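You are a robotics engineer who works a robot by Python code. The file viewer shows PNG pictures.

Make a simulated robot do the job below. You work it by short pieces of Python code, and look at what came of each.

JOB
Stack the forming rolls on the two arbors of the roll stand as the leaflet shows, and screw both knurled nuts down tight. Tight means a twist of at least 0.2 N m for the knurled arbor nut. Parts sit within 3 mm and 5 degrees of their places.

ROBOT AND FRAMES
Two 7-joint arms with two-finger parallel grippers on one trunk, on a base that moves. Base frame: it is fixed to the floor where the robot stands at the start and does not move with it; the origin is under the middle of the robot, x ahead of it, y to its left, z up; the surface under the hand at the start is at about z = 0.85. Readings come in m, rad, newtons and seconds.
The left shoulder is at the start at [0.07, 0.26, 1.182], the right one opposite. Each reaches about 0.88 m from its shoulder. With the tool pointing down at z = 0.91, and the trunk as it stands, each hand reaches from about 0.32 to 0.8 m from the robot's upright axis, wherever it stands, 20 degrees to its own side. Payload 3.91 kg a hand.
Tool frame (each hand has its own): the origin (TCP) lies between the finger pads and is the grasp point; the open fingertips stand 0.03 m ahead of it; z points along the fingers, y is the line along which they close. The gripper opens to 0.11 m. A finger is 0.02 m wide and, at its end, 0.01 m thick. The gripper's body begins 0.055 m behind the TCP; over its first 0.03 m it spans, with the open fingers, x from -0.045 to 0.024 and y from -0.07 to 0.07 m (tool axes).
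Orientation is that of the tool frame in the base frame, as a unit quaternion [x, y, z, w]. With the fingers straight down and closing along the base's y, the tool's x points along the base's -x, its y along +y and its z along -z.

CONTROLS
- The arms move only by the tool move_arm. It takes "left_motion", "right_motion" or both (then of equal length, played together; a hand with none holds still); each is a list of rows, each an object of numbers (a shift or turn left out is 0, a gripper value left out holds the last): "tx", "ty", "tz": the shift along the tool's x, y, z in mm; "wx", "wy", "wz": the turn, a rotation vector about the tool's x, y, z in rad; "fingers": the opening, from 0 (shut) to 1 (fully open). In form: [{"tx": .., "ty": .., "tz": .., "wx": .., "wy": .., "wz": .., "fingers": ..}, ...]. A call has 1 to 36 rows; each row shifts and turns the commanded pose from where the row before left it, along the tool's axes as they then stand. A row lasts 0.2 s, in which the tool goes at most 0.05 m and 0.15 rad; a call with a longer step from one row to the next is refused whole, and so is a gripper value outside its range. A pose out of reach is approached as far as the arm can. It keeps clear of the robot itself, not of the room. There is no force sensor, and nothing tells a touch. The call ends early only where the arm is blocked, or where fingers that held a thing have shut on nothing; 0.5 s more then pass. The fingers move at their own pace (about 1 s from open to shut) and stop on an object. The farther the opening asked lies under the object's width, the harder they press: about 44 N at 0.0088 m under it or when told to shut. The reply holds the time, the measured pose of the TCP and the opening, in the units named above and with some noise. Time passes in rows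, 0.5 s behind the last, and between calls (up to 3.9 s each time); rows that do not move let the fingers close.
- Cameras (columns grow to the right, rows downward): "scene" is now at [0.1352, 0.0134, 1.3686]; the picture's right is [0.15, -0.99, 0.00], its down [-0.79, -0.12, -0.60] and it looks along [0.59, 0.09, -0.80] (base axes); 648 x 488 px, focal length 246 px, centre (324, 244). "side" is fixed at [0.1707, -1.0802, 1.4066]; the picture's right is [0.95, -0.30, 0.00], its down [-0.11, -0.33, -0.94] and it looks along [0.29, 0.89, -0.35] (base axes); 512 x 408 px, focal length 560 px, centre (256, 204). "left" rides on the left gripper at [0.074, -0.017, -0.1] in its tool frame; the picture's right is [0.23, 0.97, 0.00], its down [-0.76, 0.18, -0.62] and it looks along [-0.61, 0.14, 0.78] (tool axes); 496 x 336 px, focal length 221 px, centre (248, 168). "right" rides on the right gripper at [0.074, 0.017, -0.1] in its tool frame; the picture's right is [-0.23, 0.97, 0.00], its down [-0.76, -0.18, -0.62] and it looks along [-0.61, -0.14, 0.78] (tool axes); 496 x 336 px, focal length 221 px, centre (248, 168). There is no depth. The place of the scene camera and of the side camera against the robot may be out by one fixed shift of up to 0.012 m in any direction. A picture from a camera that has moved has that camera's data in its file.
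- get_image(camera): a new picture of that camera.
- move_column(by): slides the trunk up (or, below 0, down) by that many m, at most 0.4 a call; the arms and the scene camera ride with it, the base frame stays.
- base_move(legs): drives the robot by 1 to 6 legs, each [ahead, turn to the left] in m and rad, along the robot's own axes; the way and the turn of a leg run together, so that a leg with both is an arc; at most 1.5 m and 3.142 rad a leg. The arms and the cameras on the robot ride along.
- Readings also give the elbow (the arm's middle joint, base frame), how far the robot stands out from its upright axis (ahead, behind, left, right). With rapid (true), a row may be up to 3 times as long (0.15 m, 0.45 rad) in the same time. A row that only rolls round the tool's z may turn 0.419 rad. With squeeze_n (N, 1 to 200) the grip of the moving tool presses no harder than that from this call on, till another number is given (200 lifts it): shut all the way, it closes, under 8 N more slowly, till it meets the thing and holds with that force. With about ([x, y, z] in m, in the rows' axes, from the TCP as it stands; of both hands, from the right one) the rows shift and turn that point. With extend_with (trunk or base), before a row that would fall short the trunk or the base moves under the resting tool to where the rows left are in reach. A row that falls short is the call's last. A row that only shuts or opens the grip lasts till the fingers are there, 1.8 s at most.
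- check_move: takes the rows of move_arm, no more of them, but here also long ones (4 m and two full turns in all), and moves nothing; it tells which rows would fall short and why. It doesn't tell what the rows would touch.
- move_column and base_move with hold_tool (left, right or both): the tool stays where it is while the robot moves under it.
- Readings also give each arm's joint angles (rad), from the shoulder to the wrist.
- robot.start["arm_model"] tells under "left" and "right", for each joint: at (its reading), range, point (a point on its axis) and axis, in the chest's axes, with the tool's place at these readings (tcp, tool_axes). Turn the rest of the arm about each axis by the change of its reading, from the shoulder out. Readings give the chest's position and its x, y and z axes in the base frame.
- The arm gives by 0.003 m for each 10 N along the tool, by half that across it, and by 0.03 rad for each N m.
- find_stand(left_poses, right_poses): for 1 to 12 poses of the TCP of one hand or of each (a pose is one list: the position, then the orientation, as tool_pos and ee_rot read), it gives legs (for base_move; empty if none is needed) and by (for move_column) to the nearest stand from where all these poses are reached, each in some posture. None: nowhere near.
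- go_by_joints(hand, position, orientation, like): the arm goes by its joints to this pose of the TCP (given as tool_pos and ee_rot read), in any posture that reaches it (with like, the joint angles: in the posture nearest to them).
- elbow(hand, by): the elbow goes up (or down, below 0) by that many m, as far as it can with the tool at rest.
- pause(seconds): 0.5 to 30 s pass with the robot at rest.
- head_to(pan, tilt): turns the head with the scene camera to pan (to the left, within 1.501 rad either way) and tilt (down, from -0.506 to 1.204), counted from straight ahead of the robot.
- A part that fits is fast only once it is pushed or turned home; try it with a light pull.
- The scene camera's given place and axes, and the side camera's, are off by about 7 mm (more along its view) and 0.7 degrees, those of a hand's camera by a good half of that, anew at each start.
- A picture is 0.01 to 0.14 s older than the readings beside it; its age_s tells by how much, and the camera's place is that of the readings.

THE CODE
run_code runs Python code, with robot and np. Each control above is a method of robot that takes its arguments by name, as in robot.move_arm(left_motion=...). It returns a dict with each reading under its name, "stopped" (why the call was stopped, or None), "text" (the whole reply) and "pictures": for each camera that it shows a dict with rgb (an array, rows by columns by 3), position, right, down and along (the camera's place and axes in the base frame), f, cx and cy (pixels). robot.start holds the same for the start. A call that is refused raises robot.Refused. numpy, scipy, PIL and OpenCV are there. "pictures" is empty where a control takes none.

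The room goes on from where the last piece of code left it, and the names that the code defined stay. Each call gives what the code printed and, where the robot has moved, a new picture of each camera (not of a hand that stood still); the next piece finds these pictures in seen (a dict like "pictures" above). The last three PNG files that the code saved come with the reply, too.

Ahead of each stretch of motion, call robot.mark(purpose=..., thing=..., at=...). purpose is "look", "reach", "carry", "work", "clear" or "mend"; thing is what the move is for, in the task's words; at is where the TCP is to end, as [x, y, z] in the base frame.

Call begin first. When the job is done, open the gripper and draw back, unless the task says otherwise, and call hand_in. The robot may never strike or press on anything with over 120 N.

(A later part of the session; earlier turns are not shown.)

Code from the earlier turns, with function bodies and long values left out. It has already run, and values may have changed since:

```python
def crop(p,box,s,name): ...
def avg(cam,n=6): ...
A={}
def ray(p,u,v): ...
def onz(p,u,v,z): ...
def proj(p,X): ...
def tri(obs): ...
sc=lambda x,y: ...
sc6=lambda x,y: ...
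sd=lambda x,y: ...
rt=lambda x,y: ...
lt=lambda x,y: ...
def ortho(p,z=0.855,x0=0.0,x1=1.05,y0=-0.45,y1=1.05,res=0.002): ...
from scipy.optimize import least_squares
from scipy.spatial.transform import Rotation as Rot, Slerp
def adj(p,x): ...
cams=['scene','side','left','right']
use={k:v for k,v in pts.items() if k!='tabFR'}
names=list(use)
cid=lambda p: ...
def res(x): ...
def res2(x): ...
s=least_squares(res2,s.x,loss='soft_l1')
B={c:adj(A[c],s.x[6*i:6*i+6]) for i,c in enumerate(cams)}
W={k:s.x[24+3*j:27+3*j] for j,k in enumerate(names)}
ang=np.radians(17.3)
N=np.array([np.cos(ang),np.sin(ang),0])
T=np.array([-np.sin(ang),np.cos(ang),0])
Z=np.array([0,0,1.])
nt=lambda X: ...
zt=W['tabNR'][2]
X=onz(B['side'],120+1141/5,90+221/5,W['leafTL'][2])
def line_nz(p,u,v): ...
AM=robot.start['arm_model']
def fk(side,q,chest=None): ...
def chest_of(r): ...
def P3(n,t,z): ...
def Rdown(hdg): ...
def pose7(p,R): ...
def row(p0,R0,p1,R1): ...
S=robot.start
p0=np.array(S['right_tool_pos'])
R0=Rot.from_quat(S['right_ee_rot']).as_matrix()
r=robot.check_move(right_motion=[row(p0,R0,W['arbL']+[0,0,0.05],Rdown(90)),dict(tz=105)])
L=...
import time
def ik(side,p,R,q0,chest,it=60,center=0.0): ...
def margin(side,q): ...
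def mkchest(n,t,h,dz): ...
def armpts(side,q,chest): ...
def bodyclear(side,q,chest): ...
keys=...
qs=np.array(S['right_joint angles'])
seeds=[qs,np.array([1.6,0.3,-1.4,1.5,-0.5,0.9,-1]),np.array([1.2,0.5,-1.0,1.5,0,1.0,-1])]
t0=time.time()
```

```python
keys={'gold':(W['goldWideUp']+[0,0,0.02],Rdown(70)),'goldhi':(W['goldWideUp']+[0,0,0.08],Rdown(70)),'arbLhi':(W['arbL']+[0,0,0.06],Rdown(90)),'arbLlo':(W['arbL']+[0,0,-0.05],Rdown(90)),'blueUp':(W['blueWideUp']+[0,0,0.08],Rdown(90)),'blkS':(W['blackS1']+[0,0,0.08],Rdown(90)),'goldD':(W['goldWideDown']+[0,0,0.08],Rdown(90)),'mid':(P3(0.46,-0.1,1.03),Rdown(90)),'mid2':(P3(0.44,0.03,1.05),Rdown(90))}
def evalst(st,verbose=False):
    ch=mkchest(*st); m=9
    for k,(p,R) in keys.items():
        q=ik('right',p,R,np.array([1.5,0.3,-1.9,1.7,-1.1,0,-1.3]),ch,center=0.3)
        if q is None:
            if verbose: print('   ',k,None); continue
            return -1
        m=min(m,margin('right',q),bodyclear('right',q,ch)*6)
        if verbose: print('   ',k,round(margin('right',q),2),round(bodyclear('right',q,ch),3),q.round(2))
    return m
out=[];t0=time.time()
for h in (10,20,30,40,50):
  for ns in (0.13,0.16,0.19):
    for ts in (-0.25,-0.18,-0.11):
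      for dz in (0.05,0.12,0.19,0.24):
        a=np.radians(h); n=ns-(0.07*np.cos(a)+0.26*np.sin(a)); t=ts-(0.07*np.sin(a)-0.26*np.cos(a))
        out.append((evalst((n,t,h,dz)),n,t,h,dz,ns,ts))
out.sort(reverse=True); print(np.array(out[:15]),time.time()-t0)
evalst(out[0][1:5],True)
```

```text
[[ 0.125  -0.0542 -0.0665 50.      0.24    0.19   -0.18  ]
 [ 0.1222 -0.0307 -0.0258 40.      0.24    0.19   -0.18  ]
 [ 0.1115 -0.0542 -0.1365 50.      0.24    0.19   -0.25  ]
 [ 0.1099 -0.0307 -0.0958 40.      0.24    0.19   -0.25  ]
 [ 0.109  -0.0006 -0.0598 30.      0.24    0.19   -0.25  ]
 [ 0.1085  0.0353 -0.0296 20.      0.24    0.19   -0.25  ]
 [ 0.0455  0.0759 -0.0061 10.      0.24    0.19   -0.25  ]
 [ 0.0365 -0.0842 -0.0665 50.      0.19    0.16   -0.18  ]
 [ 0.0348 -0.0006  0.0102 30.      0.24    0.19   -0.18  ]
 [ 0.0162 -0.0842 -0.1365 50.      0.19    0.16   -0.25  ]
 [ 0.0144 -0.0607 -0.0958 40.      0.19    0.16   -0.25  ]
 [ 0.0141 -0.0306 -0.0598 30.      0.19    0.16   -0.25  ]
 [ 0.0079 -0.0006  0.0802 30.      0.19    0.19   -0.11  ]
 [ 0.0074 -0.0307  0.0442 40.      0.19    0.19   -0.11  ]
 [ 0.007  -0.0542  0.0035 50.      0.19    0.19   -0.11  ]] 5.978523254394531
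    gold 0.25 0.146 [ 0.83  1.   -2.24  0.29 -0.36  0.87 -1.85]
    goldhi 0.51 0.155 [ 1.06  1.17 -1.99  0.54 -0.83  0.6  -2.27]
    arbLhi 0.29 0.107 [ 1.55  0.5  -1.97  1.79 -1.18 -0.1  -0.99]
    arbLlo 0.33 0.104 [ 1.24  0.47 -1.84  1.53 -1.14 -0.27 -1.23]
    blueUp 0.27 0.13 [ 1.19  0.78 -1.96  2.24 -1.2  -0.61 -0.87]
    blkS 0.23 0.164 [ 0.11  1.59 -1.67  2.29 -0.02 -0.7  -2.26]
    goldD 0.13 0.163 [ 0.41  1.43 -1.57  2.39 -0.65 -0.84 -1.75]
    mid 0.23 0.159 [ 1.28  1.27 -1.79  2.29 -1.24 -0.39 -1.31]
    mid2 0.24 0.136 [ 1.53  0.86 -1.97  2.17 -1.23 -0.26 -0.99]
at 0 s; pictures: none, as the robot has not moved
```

```python
def Rtilt(hdg,tilt):
    # lean: wrist moves away from the camera side by tilt deg
    return Rdown(hdg)@Rot.from_rotvec([0,np.radians(tilt),0]).as_matrix()
Rg=Rtilt(0,25); print(nt(Rg[:,2]))
keys['gold']=(W['goldWideUp']-0.02*Rg[:,2],Rg); keys['goldhi']=(W['goldWideUp']+[0,0,0.2],Rg)
keys['blkL2']=(W['blackL2']+[0,0,0.02],Rdown(60)); keys['blkL1']=(W['blackL1']+[0,0,0.08],Rdown(90))
out=[]
for h in (0,5,10,15,20,25,30):
  for n,t in ((0,0),(-0.03,0.0),(-0.05,0.015),(0,0.05),(-0.03,0.06),(-0.06,0.06),(0.0,0.1)):
      for dz in (0.05,0.12,0.18,0.22):
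        out.append((evalst((n,t,h,dz)),n,t,h,dz))
out.sort(reverse=True); out=np.array(out); print(out[:8]); print(out[(out[:,1]==0)&(out[:,2]==0)][:6])
evalst(out[0][1:5],True); evalst(out[(out[:,1]==0)&(out[:,2]==0)][0][1:5],True)
```

```text
[ 0.4226  0.     -0.9063]
[[ 0.2481 -0.05    0.015  20.      0.22  ]
 [ 0.2348 -0.06    0.06   25.      0.22  ]
 [ 0.2258  0.      0.05   10.      0.22  ]
 [ 0.2219  0.      0.1    10.      0.22  ]
 [ 0.2172 -0.03    0.06   15.      0.22  ]
 [ 0.2155 -0.06    0.06   30.      0.22  ]
 [ 0.215  -0.03    0.06   20.      0.22  ]
 [ 0.2133  0.      0.1    15.      0.22  ]]
[[ 0.1663  0.      0.     15.      0.22  ]
 [ 0.1164  0.      0.     20.      0.22  ]
 [ 0.1024  0.      0.     10.      0.18  ]
 [ 0.0953  0.      0.     10.      0.22  ]
 [ 0.0753  0.      0.     25.      0.22  ]
 [ 0.0486  0.      0.     15.      0.18  ]]
    gold 0.31 0.118 [ 1.08  0.63 -1.74  0.34 -0.59  0.18 -1.3 ]
    goldhi 0.48 0.142 [ 1.41  0.94 -1.58  0.93 -0.99 -0.14 -1.26]
    arbLhi 0.3 0.058 [ 1.6  -0.02 -1.98  1.49 -1.17  0.06 -1.28]
    arbLlo 0.29 0.054 [ 1.3  -0.03 -1.9   1.22 -1.18 -0.14 -1.52]
    blueUp 0.28 0.097 [ 1.37  0.39 -2.02  2.06 -1.18 -0.4  -1.16]
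    blkS 0.32 0.161 [ 0.89  1.35 -1.63  2.19 -1.02 -0.52 -2.1 ]
    goldD 0.25 0.15 [ 1.12  1.08 -1.82  2.27 -1.18 -0.56 -1.69]
    mid 0.27 0.126 [ 1.55  0.72 -1.97  2.01 -1.2  -0.18 -1.53]
    mid2 0.3 0.094 [ 1.63  0.36 -2.    1.89 -1.17 -0.07 -1.28]
    blkL2 0.49 0.137 [ 1.15  0.87 -1.78  0.98 -0.97  0.06 -2.11]
    blkL1 0.29 0.125 [ 1.28  0.71 -1.92  2.04 -1.17 -0.43 -1.51]
    gold 0.75 0.126 [ 1.04  0.73 -1.5   0.79 -0.66 -0.19 -1.34]
    goldhi 0.45 0.14 [ 1.41  0.92 -1.59  1.18 -1.02 -0.24 -1.11]
    arbLhi 0.21 0.039 [ 1.59 -0.19 -1.96  1.47 -1.18  0.06 -1.21]
    arbLlo 0.21 0.036 [ 1.28 -0.2  -1.9   1.19 -1.21 -0.17 -1.48]
    blueUp 0.28 0.077 [ 1.38  0.18 -2.06  2.07 -1.19 -0.41 -1.02]
    blkS 0.22 0.157 [ 0.95  1.21 -1.71  2.29 -1.11 -0.62 -1.94]
    goldD 0.17 0.137 [ 1.2   0.87 -1.97  2.35 -1.21 -0.64 -1.48]
    mid 0.28 0.111 [ 1.57  0.54 -2.    2.09 -1.19 -0.21 -1.38]
    mid2 0.31 0.077 [ 1.63  0.17 -2.    1.92 -1.15 -0.08 -1.16]
    blkL2 0.46 0.135 [ 1.15  0.84 -1.75  1.18 -1.01 -0.08 -2.01]
    blkL1 0.28 0.108 [ 1.31  0.52 -2.    2.1  -1.19 -0.47 -1.34]
at 0 s; pictures: none, as the robot has not moved
```

```python
print(evalst((-0.03,0.0,17.7,0.22),True))
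robot.mark(purpose='reach',thing='large black forming roll',at=[float(v) for v in W['blackL1']+[0,0,0.022]])
r=robot.move_column(by=0.22); print(r['text'])
r=robot.base_move(legs=[[-0.03,0.61]]); print(r['text']); last=r
```

```text
gold 0.54 0.122 [ 1.06  0.68 -1.54  0.58 -0.65 -0.06 -1.38]
    goldhi 0.46 0.14 [ 1.41  0.92 -1.58  1.04 -1.   -0.19 -1.18]
    arbLhi 0.29 0.047 [ 1.59 -0.11 -1.97  1.44 -1.18  0.07 -1.27]
    arbLlo 0.27 0.043 [ 1.29 -0.13 -1.9   1.16 -1.2  -0.14 -1.52]
    blueUp 0.28 0.086 [ 1.38  0.28 -2.04  2.04 -1.18 -0.39 -1.1 ]
    blkS 0.28 0.159 [ 0.94  1.26 -1.67  2.24 -1.08 -0.57 -1.99]
    goldD 0.22 0.143 [ 1.18  0.96 -1.9   2.3  -1.2  -0.59 -1.57]
    mid 0.27 0.117 [ 1.56  0.62 -1.99  2.03 -1.19 -0.19 -1.46]
    mid2 0.31 0.085 [ 1.63  0.25 -2.    1.88 -1.16 -0.07 -1.23]
    blkL2 0.47 0.135 [ 1.15  0.84 -1.76  1.07 -0.99 -0.01 -2.06]
    blkL1 0.29 0.116 [ 1.3   0.6  -1.96  2.05 -1.18 -0.44 -1.43]
0.21639340985655897
time_s: 3.3
left_tool_pos: [0.4877, 0.4068, 1.3906]
left_ee_rot: [0.0, 1.0, 0.0, 0.0]
left_finger_gap: 0.1099
left_joint angles: [-0.449, 2.553, 0.461, 1.735, -1.15, 0.794, 2.375]
left_elbow: [0.2365, 0.4597, 1.6832]
right_tool_pos: [0.3835, -0.0488, 1.4215]
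right_ee_rot: [0.0, 1.0, 0.0, -0.001]
right_finger_gap: 0.11
right_joint angles: [2.332, 0.175, -1.525, 1.904, -1.461, 0.764, -2.92]
right_elbow: [0.3419, -0.2937, 1.6651]
trunk travel left (down, up): [-0.912, 0.028]
robot x, y, heading: [-0.0029, 0.0015, -0.001]
stands out: [0.541, 0.284, 0.54, 0.353]
chest position: [0.0011, 0.0001, 1.4014]
chest axes: [[1.0, 0.0, -0.0004], [0.0, 1.0, -0.0003], [0.0004, 0.0003, 1.0]]
head pan, tilt: [0.154, 0.929]
time_s: 5.9
left_tool_pos: [0.1334, 0.6043, 1.3918]
left_ee_rot: [-0.305, 0.952, -0.001, 0.0]
left_finger_gap: 0.1099
left_joint angles: [-0.449, 2.555, 0.461, 1.735, -1.15, 0.794, 2.375]
left_elbow: [-0.101, 0.501, 1.6817]
right_tool_pos: [0.3125, 0.1734, 1.4212]
right_ee_rot: [-0.305, 0.952, -0.001, 0.0]
right_finger_gap: 0.11
right_joint angles: [2.332, 0.173, -1.525, 1.904, -1.461, 0.764, -2.92]
right_elbow: [0.4211, -0.0537, 1.6646]
trunk travel left (down, up): [-0.912, 0.028]
robot x, y, heading: [-0.0246, -0.0062, 0.622]
stands out: [0.54, 0.284, 0.541, 0.352]
chest position: [-0.0283, -0.0066, 1.4023]
chest axes: [[0.8153, 0.5791, 0.0001], [-0.5791, 0.8153, -0.0008], [-0.0006, 0.0006, 1.0]]
head pan, tilt: [0.154, 0.929]
at 6 s; pictures: scene, right, left, side
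```

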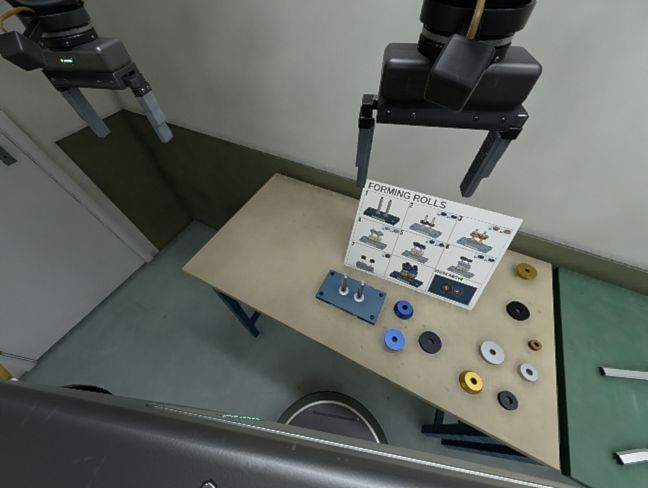

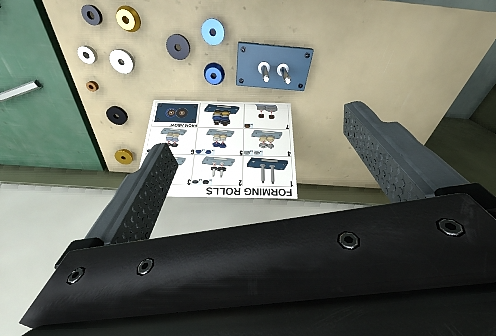

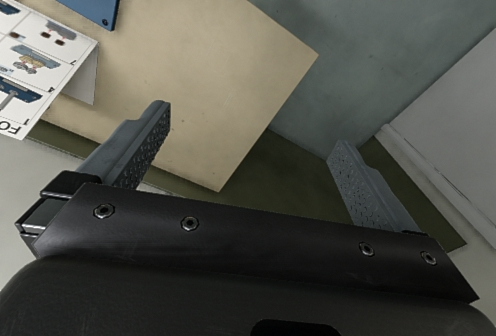

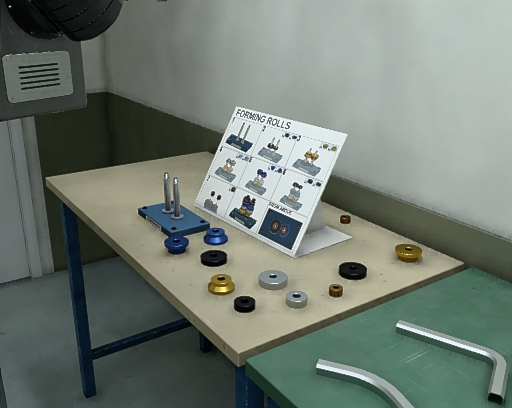

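```python
VIEWS={'r0':A['right'],'s0':A['scene'],'l0':A['left'],'d0':A['side']}
VIEWS['r1'],_=avg('right',4); VIEWS['s1'],_=avg('scene',2); VIEWS['l1'],_=avg('left',4)
def camR(p): 
    M=np.c_[p['right'],p['down'],p['along']]; U,_,Vt=np.linalg.svd(M); return U@Vt
for sd_,k,rr in [('right','r0',S),('right','r1',last),('left','l0',S),('left','l1',last)]:
    tcp,Rt,_,_=fk(sd_,rr[sd_+'_joint angles'],chest_of(rr)); p=VIEWS[k]
    Rq=Rot.from_quat(rr[sd_+'_ee_rot']).as_matrix()
    print(k,Rt.T@(p['position']-tcp),Rq.T@(p['position']-rr[sd_+'_tool_pos']),(Rq.T@camR(p)).T.ravel())
CMD={}
for sd_ in ('left','right'):
    tcp,Rt,_,_=fk(sd_,last[sd_+'_joint angles'],chest_of(last))
    CMD[sd_]=[(tcp+np.array(last[sd_+'_tool_pos']))/2,Rot.from_quat(last[sd_+'_ee_rot']).as_matrix()]
def plan(side,wps,v=0.045,w=0.14,blend=0.05,start=None,ease=True):
    p0,R0=start if start is not None else CMD[side]
    Ps=[p0]+[np.array(a[0],float) for a in wps]; Rs=[R0]+[a[1] for a in wps]
    dur=[max(np.linalg.norm(Ps[i+1]-Ps[i])/(wps[i][2] if len(wps[i])>2 else v),np.linalg.norm(Rot.from_matrix(Rs[i].T@Rs[i+1]).as_rotvec())/w,1e-3) for i in range(len(wps))]
    ts=np.r_[0,np.cumsum(dur)]; sl=Slerp(ts,Rot.from_matrix(Rs)); Ps=np.array(Ps)
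    hw=1.0 if ease else 0.0
    n=int(np.ceil(ts[-1]+2*hw-1e-6)); out=[]
    for tt in np.linspace(-hw,ts[-1]+hw,n+1)[1:]:
        u=np.clip(tt+np.linspace(-hw,hw,9),0,ts[-1])
        out.append((np.array([np.interp(u,ts,Ps[:,j]).mean() for j in range(3)]),sl(u).mean().as_matrix()))
    return out
def torows(side,path,fingers=None,start=None):
    p,R=start if start is not None else CMD[side]; rows=[]
    for a,b in path: rows.append(row(p,R,a,b)); p,R=a,b
    if fingers is not None: rows[0]['fingers']=float(np.clip(fingers/0.11,0,1))
    return rows
def status(r,side='right'):
    print('stopped',r['stopped'],'| nt',nt(np.array(r[side+'_tool_pos'])),'cmd',nt(CMD[side][0]),'gap',r[side+'_finger_gap'],'q',np.round(r[side+'_joint angles'],2),'chestz',r['chest position'][2])
def go(side,wps,fingers=None,check=True,dry=False,kw={},**k):
    global last
    path=plan(side,wps,**k); rows=torows(side,path,fingers)
    assert len(rows)<=36,len(rows)
    if check:
        c=robot.check_move(**{side+'_motion':rows})
        if 'every row is in reach' not in c['text'] or dry:
            print(len(rows),c['text'])
            if dry: return
            raise RuntimeError('not in reach')
    r=robot.move_arm(**{side+'_motion':rows},**kw); last=r; CMD[side]=list(path[-1]); status(r,side)
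    if r['stopped']: print(r['text']); raise RuntimeError('stopped')
    return r
def mark(purpose,thing,at): robot.mark(purpose=purpose,thing=thing,at=[float(v) for v in at])
print(nt(CMD['right'][0]))
go('right',[(P3(0.39,0.03,1.14),Rdown(150)),(P3(0.40,-0.1,0.96),Rdown(90))],dry=True)
mark('reach','large black forming roll',W['blackL1']+[0,0,0.022])
r=go('right',[(P3(0.39,0.03,1.14),Rdown(150))],fingers=0.08); print(r['text'],r['pictures'].keys())
VIEWS['r2'],_=avg('right',4)
crop(np.ascontiguousarray(VIEWS['r2']['rgb'][::-1,::-1]),(0,60,496,336),3.2,'a.png')
```

```text
r0 [ 0.0745  0.0174 -0.0995] [ 0.074   0.0156 -0.0996] [-0.2283  0.9736  0.0008 -0.7611 -0.178  -0.6237 -0.6071 -0.143   0.7817]
r1 [ 0.0753  0.0157 -0.0994] [ 0.0745  0.0171 -0.0997] [-0.229   0.9734 -0.0019 -0.7609 -0.1803 -0.6233 -0.6071 -0.1413  0.782 ]
l0 [ 0.0746 -0.0174 -0.1014] [ 0.074  -0.0181 -0.1009] [ 0.2275  0.9738 -0.0006 -0.7623  0.1777 -0.6224 -0.606   0.1421  0.7827]
l1 [ 0.0748 -0.0176 -0.1003] [ 0.0747 -0.0163 -0.1004] [ 0.2238  0.9746 -0.0007 -0.7609  0.1743 -0.625  -0.609   0.1405  0.7806]
[0.3501 0.0734 1.4214]
16 every row is in reach
stopped None | nt [0.3911 0.0295 1.1381] cmd [0.39 0.03 1.14] gap 0.0803 q [ 1.86  0.22 -1.96  2.15 -1.14  0.07 -1.99] chestz 1.4029
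time_s: 8.1
left_tool_pos: [0.1327, 0.6041, 1.3901]
left_ee_rot: [-0.305, 0.952, 0.0, 0.0]
left_finger_gap: 0.1099
left_joint angles: [-0.449, 2.553, 0.461, 1.737, -1.148, 0.792, 2.377]
left_elbow: [-0.101, 0.501, 1.6817]
right_tool_pos: [0.3646, 0.1445, 1.1381]
right_ee_rot: [0.111, 0.994, 0.0, 0.0]
right_finger_gap: 0.0803
right_joint angles: [1.862, 0.225, -1.965, 2.149, -1.145, 0.066, -1.99]
right_elbow: [0.5111, -0.0178, 1.4996]
right joints allow a turn about the tool's z of: [4.887, -1.047]
trunk travel left (down, up): [-0.912, 0.028]
robot x, y, heading: [-0.0246, -0.0062, 0.622]
stands out: [0.54, 0.284, 0.54, 0.392]
chest position: [-0.0282, -0.0091, 1.4029]
chest axes: [[0.8153, 0.5791, 0.0], [-0.5791, 0.8153, -0.0001], [0.0, 0.0001, 1.0]]
head pan, tilt: [0.154, 0.929] dict_keys([])
at 8 s; pictures: scene, right, side, a.png
```

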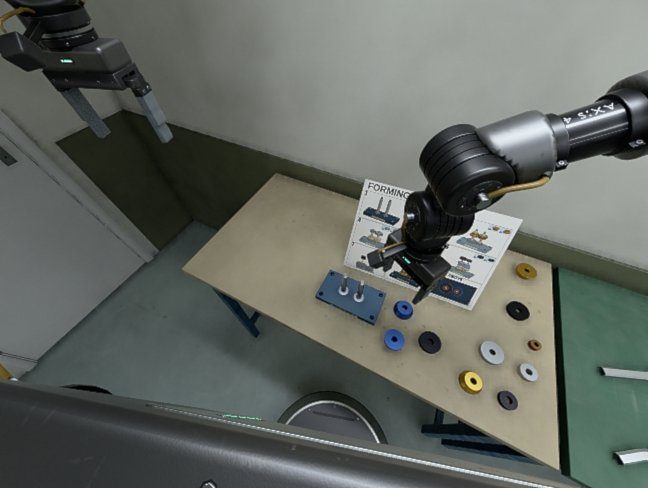

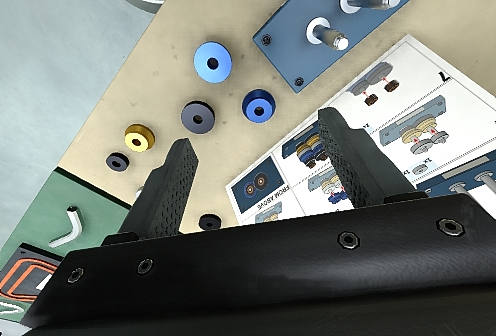

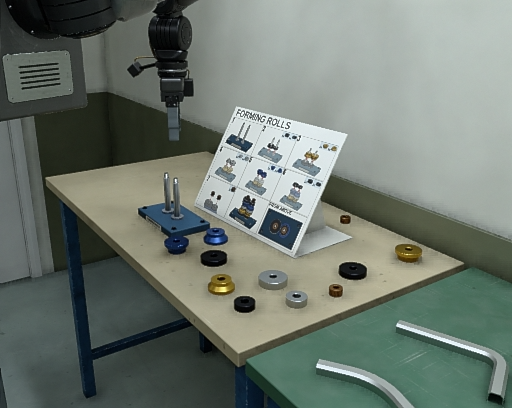

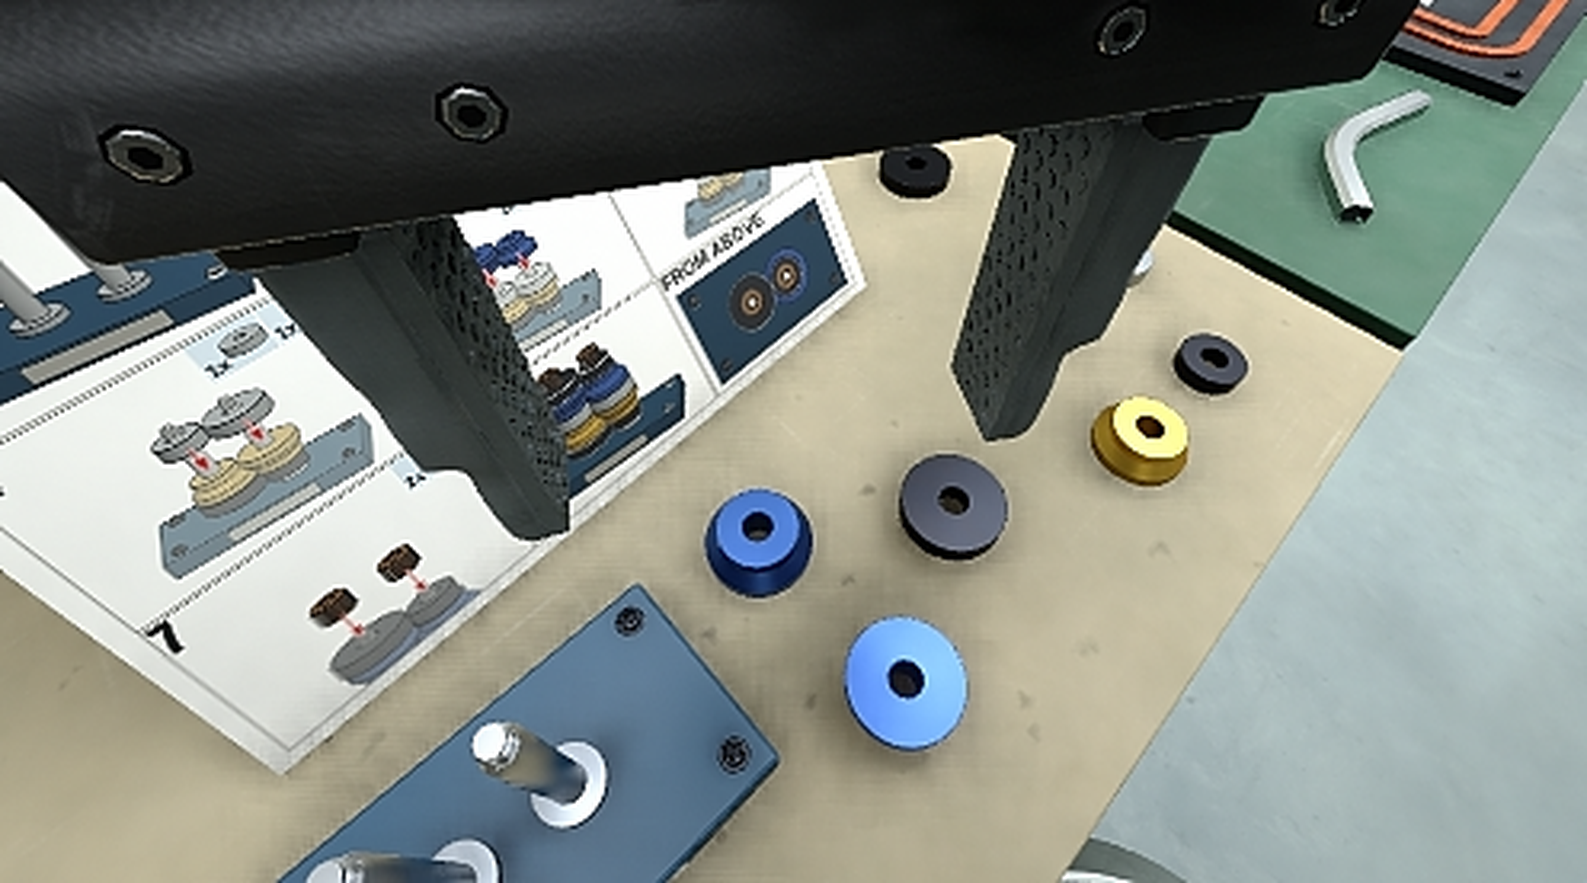

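```python
r=go('right',[(P3(0.40,-0.1065,0.945),Rdown(90))])
VIEWS['r3'],_=avg('right',4); VIEWS['d3'],_=avg('side',1); VIEWS['s3'],_=avg('scene',1)
CT={'right':np.array([0.0745,0.0174,-0.1]),'left':np.array([0.0745,-0.0174,-0.1])}
def mkCR(sg):
    al=np.array([-0.607,-0.142*sg,0.782]); al/=np.linalg.norm(al); rt_=np.array([-0.2278*sg,0.9737,0]); rt_-=al*(al@rt_); rt_/=np.linalg.norm(rt_); return np.c_[rt_,np.cross(al,rt_),al]
CR={'right':mkCR(1),'left':mkCR(-1)}
def tool_from_cam(p,side='right'):
    R=camR(p)@CR[side].T; return np.array(p['position'])-R@CT[side],R
for k,h in (('r2',150),('r3',90)):
    p,R=tool_from_cam(VIEWS[k]); print(nt(p),Rot.from_matrix(Rdown(h).T@R).as_rotvec())
tcp,Rt,_,_=fk('right',r['right_joint angles'],chest_of(r)); print(nt(tcp))
crop(VIEWS['r3'],(0,0,496,260),3.2,'a.png')
crop(VIEWS['r1'],(60,0,330,180),5.8,'b.png')
```

```text
stopped None | nt [ 0.4015 -0.1081  0.9425] cmd [ 0.4    -0.1065  0.945 ] gap 0.0803 q [ 1.42  0.55 -2.19  2.05 -0.99 -0.42 -1.41] chestz 1.4024
[0.391  0.028  1.1376] [ 0.0002 -0.0006 -0.0002]
[ 0.4008 -0.1107  0.9432] [ 0.0011 -0.0018 -0.0016]
[ 0.4003 -0.1094  0.9441]
at 11 s; pictures: scene, right, side, a.png, b.png
```

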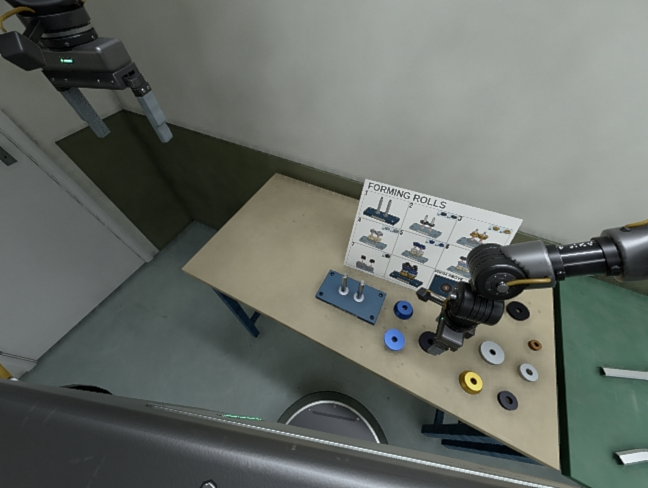

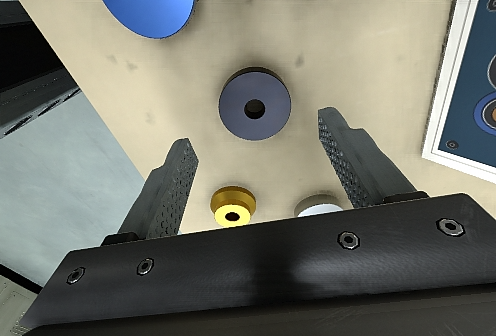

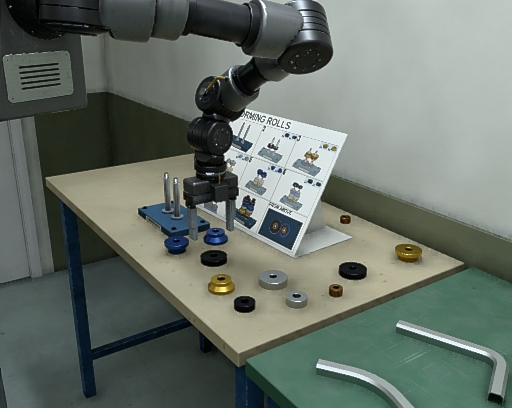

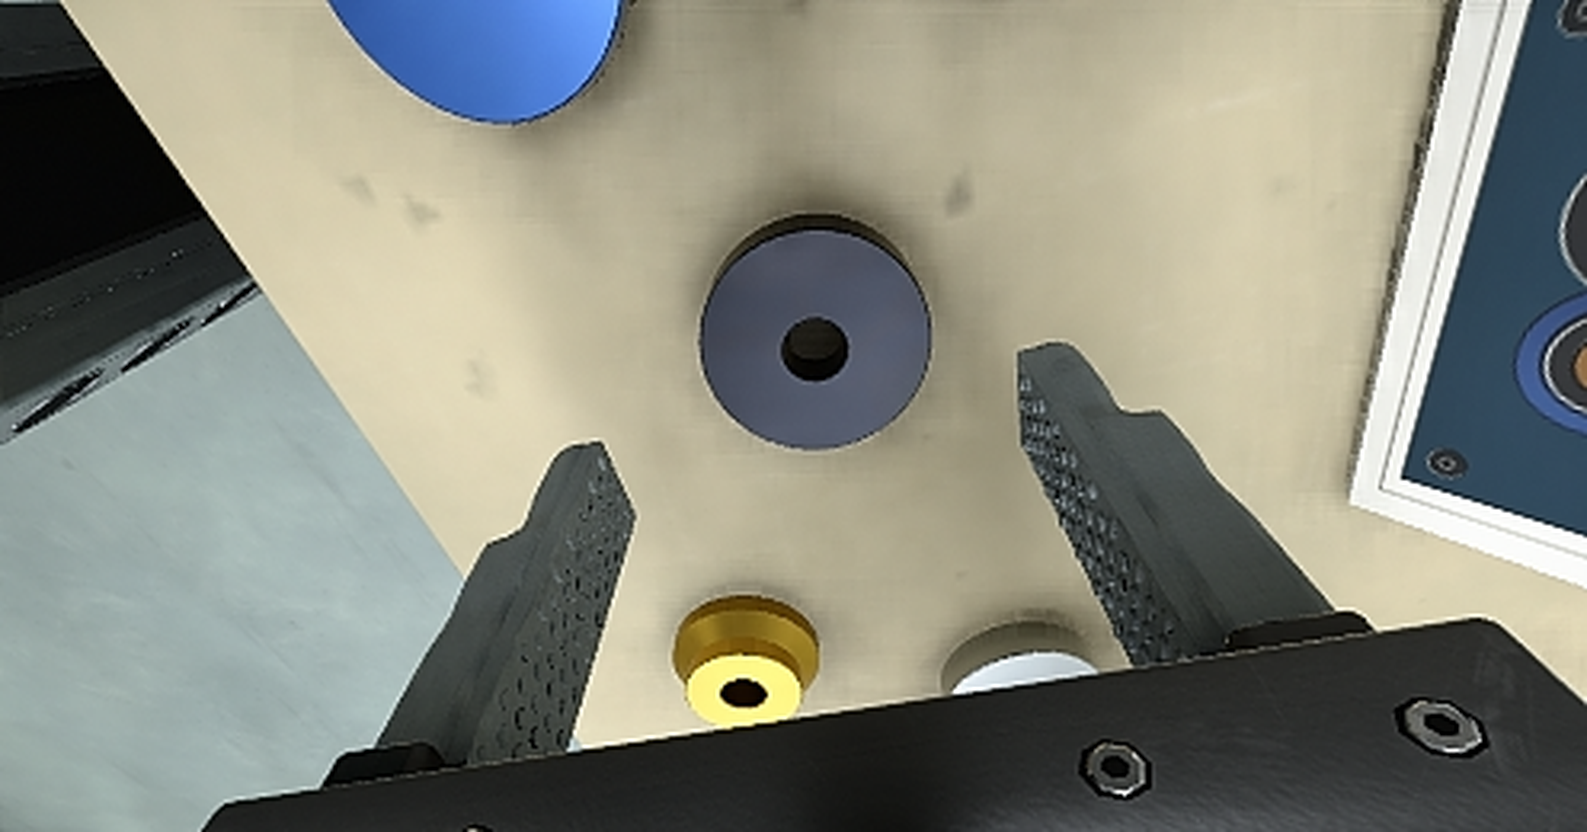

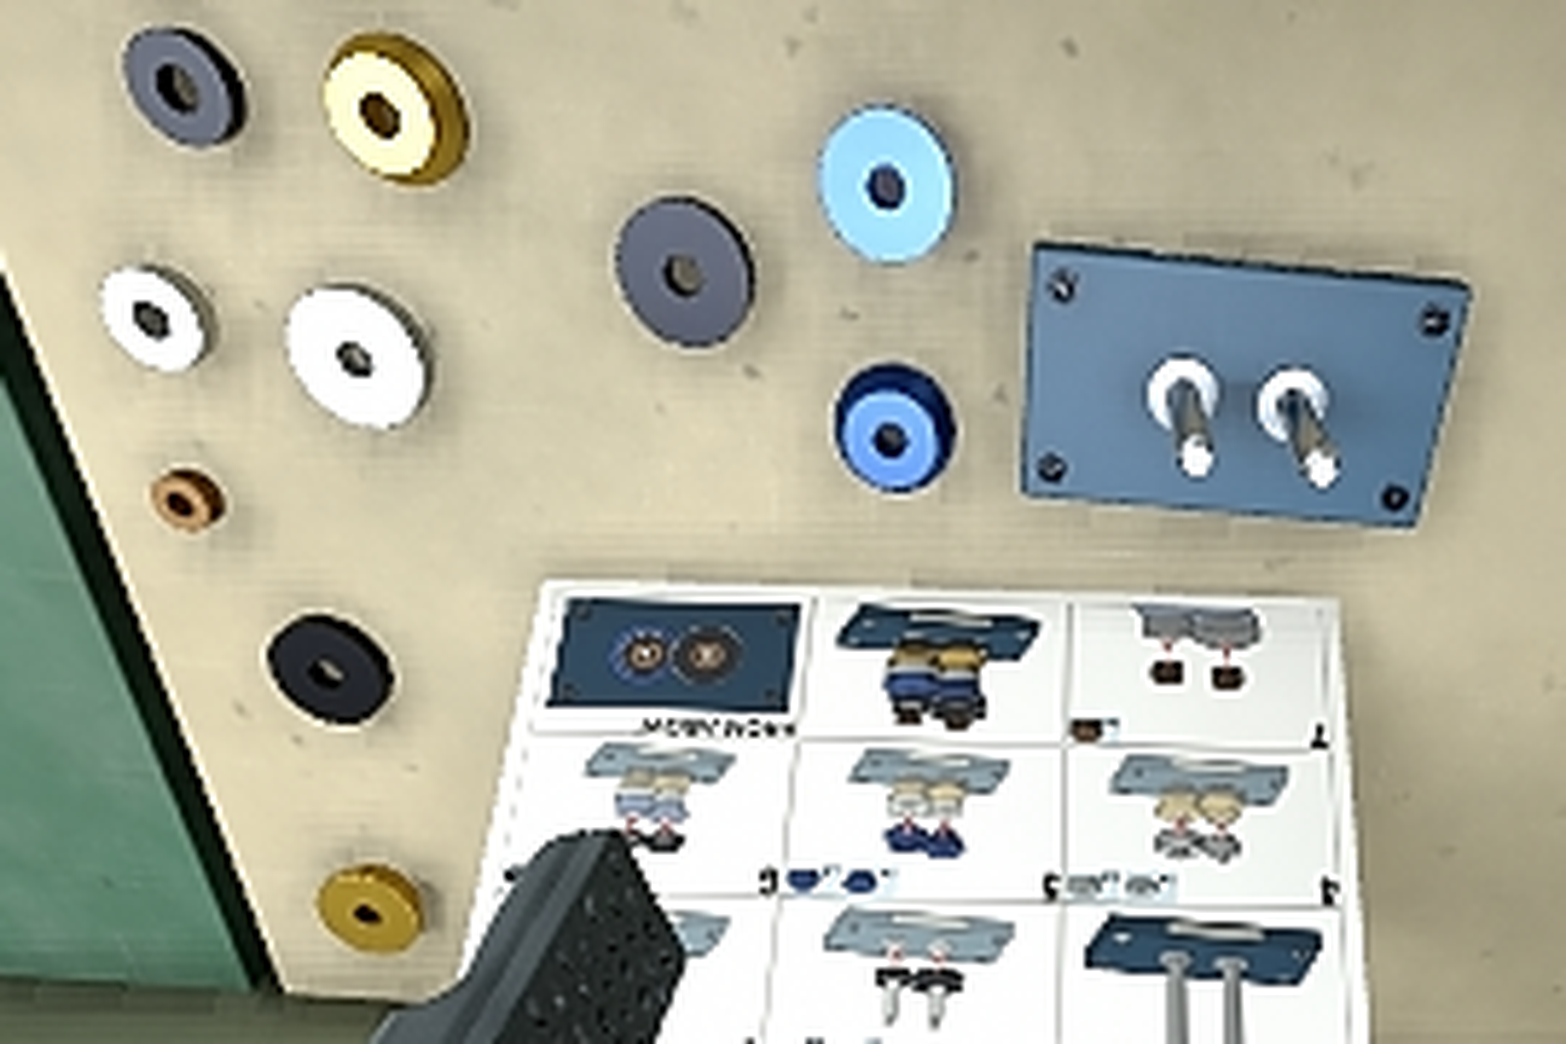

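```python
from scipy.ndimage import map_coordinates, gaussian_filter1d
def samp(img,uv):
    return np.stack([map_coordinates(img[...,c].astype(float),[uv[...,1]-0.5,uv[...,0]-0.5],order=1,mode='nearest') for c in range(3)],-1)
def fitcirc(p,c,r,rng_=0.003,arc=None,sign=0,fixr=False,it=3,Rp=np.eye(3),na=72):
    c=np.array(c,float)
    for k in range(it):
        th=np.linspace(0,2*np.pi,na,endpoint=False)
        if arc is not None:
            d=Rp.T@(c-p['position']); a0=np.arctan2(d[1],d[0]); th=a0+np.radians(np.concatenate([np.linspace(a,b,na//len(arc)) for a,b in arc]))
        rr=r+np.linspace(-rng_,rng_,41); dirs=np.c_[np.cos(th),np.sin(th),0*th]@Rp.T
        X=c+dirs[:,None,:]*rr[None,:,None]; uv=proj(p,X.reshape(-1,3)).reshape(len(th),-1,2)
        I=samp(p['rgb'],uv); px=np.linalg.norm(uv[:,1]-uv[:,0],axis=1).mean()
        G=gaussian_filter1d(I,max(0.5/px,0.7),axis=1,order=1,mode='nearest')
        g=np.linalg.norm(G,axis=2) if sign==0 else sign*G.sum(2)
        j=np.clip(g.argmax(1),1,39); i=np.arange(len(th)); den=g[i,j-1]-2*g[i,j]+g[i,j+1]
        off=np.clip(np.where(den<-1e-9,0.5*(g[i,j-1]-g[i,j+1])/np.minimum(den,-1e-9),0),-1,1)
        re=rr[j]+off*(rr[1]-rr[0]); E=np.c_[np.cos(th),np.sin(th)]*re[:,None]
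        H,Wd=p['rgb'].shape[:2]; ok=(uv[i,j,0]>1)&(uv[i,j,0]<Wd-1)&(uv[i,j,1]>1)&(uv[i,j,1]<H-1); E=E[ok]
        f=lambda x:(np.linalg.norm(E-x[:2],axis=1)-(r if fixr else x[2]))*1000
        s_=least_squares(f,[0,0,r],loss='cauchy',f_scale=0.3,x_scale=0.001)
        E3=c+np.c_[E,np.zeros(len(E))]@Rp.T
        c=c+Rp@np.r_[s_.x[:2],0]; r=r if fixr else s_.x[2]
    return c,r,float(np.median(np.abs(s_.fun))),proj(p,E3)
def camadj(p,x):
    R=camR(p); q=dict(p); q['position']=np.array(p['position'])+R@x[:3]; R2=R@Rot.from_rotvec(x[3:6]).as_matrix()
    q['right'],q['down'],q['along']=R2.T; return q
CAL={}
for c,k in zip(cams,'sdlr'):
    R=camR(A[c]); i=cams.index(c); CAL[k]=np.r_[R.T@s.x[6*i:6*i+3],R.T@s.x[6*i+3:6*i+6]]
V=lambda k:camadj(VIEWS[k],CAL[k[0]])
OBS=[]
for k in names:
    for p,u,v in use[k]: OBS.append((k,'sdlr'[cid(p)]+'0',u,v,0.4))
parts=['blueWideDown','blueWideUp','blackL1','goldWideDown','blackS1','silverL','silverS','nut1','blackL2','goldWideUp']
m1=lambda x,y:(60+x/5.8,y/5.8); m2=lambda x,y:(496-x/3.2,336-60-y/3.2); m3=lambda x,y:(x/3.2,y/3.2)
man={'r1':{'blackS1':m1(176,87),'goldWideDown':m1(379,114),'silverS':m1(151,319),'silverL':m1(354,358),'nut1':m1(181,503),'blackL1':m1(682,274),'blueWideUp':m1(886,187),'blueWideDown':m1(890,439),'blackL2':m1(324,673),'goldWideUp':m1(366,914)},
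'r2':{'blackS1':m2(1214,357),'goldWideDown':m2(1150,427),'blackL1':m2(954,500),'blueWideUp':m2(906,678),'blueWideDown':m2(758,526)},
'r3':{'blackL1':m3(815,349),'goldWideDown':m3(743,693)},
'r0':{k:(u,v) for k,vv,u,v,_ in OBS if vv=='r0' and k in parts}}
OBS=[o for o in OBS if not(o[1]=='r0' and o[0] in parts)]
for vk,d in man.items():
    for k,(u,v) in d.items():
        p=V(vk); c=onz(p,u,v,W[k][2]); c2,r_,e,_=fitcirc(p,c,0.0065 if k=='nut1' else 0.0085,sign=1)
        uv=proj(p,c2)[0]; print(vk,k,(uv-[u,v]).round(2),round(r_*1000,2),round(e,2))
        if np.linalg.norm(uv-[u,v])<0.8: OBS.append((k,vk,*uv,0.2))
        else: OBS.append((k,vk,u,v,0.4))
for k,vk,uv in [('boltNR','r1',m1(1062,286)),('boltFR','r1',m1(1051,468)),('boltNL','r1',m1(1435,321)),('arbR','r1',m1(1198,461)),('arbL','r1',m1(1323,472)),('boltFR','r2',m2(628,620)),('boltNR','r2',m2(733,752)),('arbR','r2',m2(489,741))]: OBS.append((k,vk,*uv,0.4))
def BA(extra=None,verbose=True,sp=0.0004,sr=0.0008):
    global W,CAL,DV
    nm=sorted({o[0] for o in OBS}); vs=sorted({o[1] for o in OBS}); ck='sdlr'; o1=24+6*len(vs)
    def f(x):
        C={v:camadj(camadj(VIEWS[v],x[24+6*i:30+6*i]),x[6*ck.index(v[0]):6*ck.index(v[0])+6]) for i,v in enumerate(vs)}
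        g=lambda k:x[o1+3*nm.index(k):o1+3+3*nm.index(k)]
        r=[]
        for k,v,u,w,sg in OBS: r+=list((proj(C[v],g(k))[0]-[u,w])/sg)
        for i in range(4):
            s_=(0.007,0.009) if i<2 else (0.0025,0.005)
            r+=list(x[6*i:6*i+3]/s_[0])+list(x[6*i+3:6*i+6]/s_[1])
        for i in range(len(vs)): r+=list(x[24+6*i:27+6*i]/sp)+list(x[27+6*i:30+6*i]/sr)
        for a,b in [('tabFL','tabFR'),('tabNR','tabFR'),('leafBL','leafBR'),('blackL1','blackL2'),('blackL1','blackS1'),('goldWideUp','goldWideDown'),('boltFR','boltNL'),('boltNR','boltNL'),('arbL','arbR')]: r.append((g(a)[2]-g(b)[2])/0.0005)
        if extra: r+=list(extra(x))
        return np.array(r)
    x0=np.r_[np.concatenate([CAL[c] for c in ck]),np.zeros(6*len(vs)),np.concatenate([W[k] for k in nm])]
    so=least_squares(f,x0,loss='soft_l1',x_scale=0.001)
    for i,c in enumerate(ck): CAL[c]=so.x[6*i:6*i+6]
    DV={v:so.x[24+6*i:30+6*i] for i,v in enumerate(vs)}
    for j,k in enumerate(nm): W[k]=so.x[o1+3*j:o1+3+3*j]
    cov=np.sqrt(np.diag(np.linalg.inv(so.jac.T@so.jac)))
    if verbose:
        print('cost',so.cost,len(so.fun),len(so.x)); print(CAL,cov[18:24])
        for v in vs: print(v,DV[v]*1000)
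        for j,k in enumerate(nm): print(k,nt(W[k]),cov[o1+3*j:o1+3+3*j]*1000)
BA()
crop(VIEWS['r3'],(160,95,360,185),8,'a.png')
crop(VIEWS['r1'],(140,90,380,180),6.6,'b.png')
```

```text
r1 blackS1 [0.32 0.35] 8.37 0.25
r1 goldWideDown [0.21 0.34] 8.05 0.25
r1 silverS [0.08 0.19] 7.87 0.23
r1 silverL [0.13 0.32] 7.83 0.26
r1 nut1 [-0.14  0.31] 5.97 0.16
r1 blackL1 [0.28 0.37] 8.75 0.27
r1 blueWideUp [0.07 0.17] 8.12 0.21
r1 blueWideDown [0.1  0.29] 8.02 0.19
r1 blackL2 [ 0.7  -0.11] 10.38 0.66
r1 goldWideUp [0.09 0.1 ] 6.81 0.38
r2 blackS1 [-0.33 -0.27] 8.27 0.21
r2 goldWideDown [-0.11 -0.05] 7.95 0.21
r2 blackL1 [-0.08 -0.2 ] 8.55 0.17
r2 blueWideUp [-0.07 -0.38] 8.26 0.14
r2 blueWideDown [ 0.05 -0.24] 8.29 0.14
r3 blackL1 [0.02 0.51] 8.56 0.09
r3 goldWideDown [0.22 0.3 ] 8.1 0.2
r0 blueWideDown [ 0.24 -0.26] 8.43 0.18
r0 blackL1 [-0.22 -0.48] 9.04 0.14
r0 goldWideDown [-0.39 -0.22] 8.07 0.22
r0 blackS1 [-0.18 -0.31] 8.64 0.13
r0 silverL [-0.3  -0.31] 8.2 0.23
r0 silverS [-0.26 -0.09] 7.95 0.18
r0 nut1 [-0.16 -0.33] 6.17 0.2
r0 blackL2 [ 0.1  -0.07] 7.67 0.56
r0 goldWideUp [-0.08 -0.05] 7.53 0.23
cost 23.93611757532007 235 129
{'s': array([-0.0017, -0.0063, -0.0047, -0.005 , -0.0144,  0.0057]), 'd': array([ 0.0009,  0.0028, -0.0062,  0.0016, -0.0054, -0.0073]), 'l': array([-0.003 ,  0.0026,  0.0017, -0.0036, -0.0056, -0.0025]), 'r': array([-0.0041,  0.0017,  0.0033,  0.0075, -0.0016,  0.0027])} [0.001  0.0019 0.0022 0.0024 0.0023 0.0023]
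d0 [ 0.0028  0.0084 -0.0152  0.0124 -0.0369 -0.0447]
l0 [-0.0493  0.0462  0.0356 -0.0745 -0.0959 -0.0579]
r0 [0.2587 0.0485 0.1624 0.2101 0.5102 0.054 ]
r1 [-0.0272  0.0604 -0.1333 -0.1995 -0.3465  0.035 ]
r2 [-0.1148 -0.1202  0.0632  0.1687 -0.0733  0.0426]
r3 [-0.1424  0.0433 -0.0355 -0.0687 -0.0776 -0.0717]
s0 [-0.0053 -0.0153 -0.0127 -0.0348 -0.0604  0.0379]
arbL [0.4304 0.1698 0.9812] [1.1195 1.1825 2.9599]
arbR [0.4304 0.1183 0.9811] [0.9669 0.8743 2.949 ]
blackL1 [ 0.4015 -0.1124  0.8688] [0.7309 0.8336 2.9159]
blackL2 [ 0.6142 -0.3284  0.8687] [1.4945 1.4045 2.9455]
blackS1 [ 0.3485 -0.3156  0.8689] [0.9542 1.2271 2.9161]
blueWideDown [ 0.4621 -0.0186  0.88  ] [0.8995 0.8065 2.9519]
blueWideUp [ 0.3578 -0.0187  0.881 ] [0.7871 0.8065 2.9822]
boltFR [0.47   0.0593 0.8775] [1.0275 0.9437 2.9567]
boltNL [0.39   0.2295 0.8775] [1.2281 1.2376 2.9519]
boltNR [0.3903 0.0593 0.8775] [1.0139 0.9002 2.9588]
goldWideDown [ 0.35   -0.2294  0.8777] [0.8087 1.0339 2.8755]
goldWideUp [ 0.7705 -0.3434  0.8778] [1.7088 1.6421 2.9322]
leafBL [0.5322 0.2171 0.8561] [1.557  1.9076 3.0437]
leafBR [ 0.5573 -0.2056  0.8562] [1.33   1.3154 3.0296]
leafTL [0.6802 0.2261 1.1186] [2.0342 2.4117 2.9343]
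nut1 [ 0.5256 -0.3746  0.8701] [1.2996 1.3794 3.0288]
silverL [ 0.4491 -0.2687  0.8712] [1.0257 1.1405 3.0043]
silverS [ 0.4399 -0.3576  0.8708] [1.1298 1.2997 2.9898]
tabFL [0.8616 0.7199 0.8532] [3.3566 6.5575 3.1009]
tabFR [ 0.8558 -0.4304  0.8533] [2.6671 2.4595 3.0645]
tabNR [ 0.261  -0.4315  0.8532] [1.3506 1.6296 3.0398]
at 11 s; pictures: a.png, b.png
```

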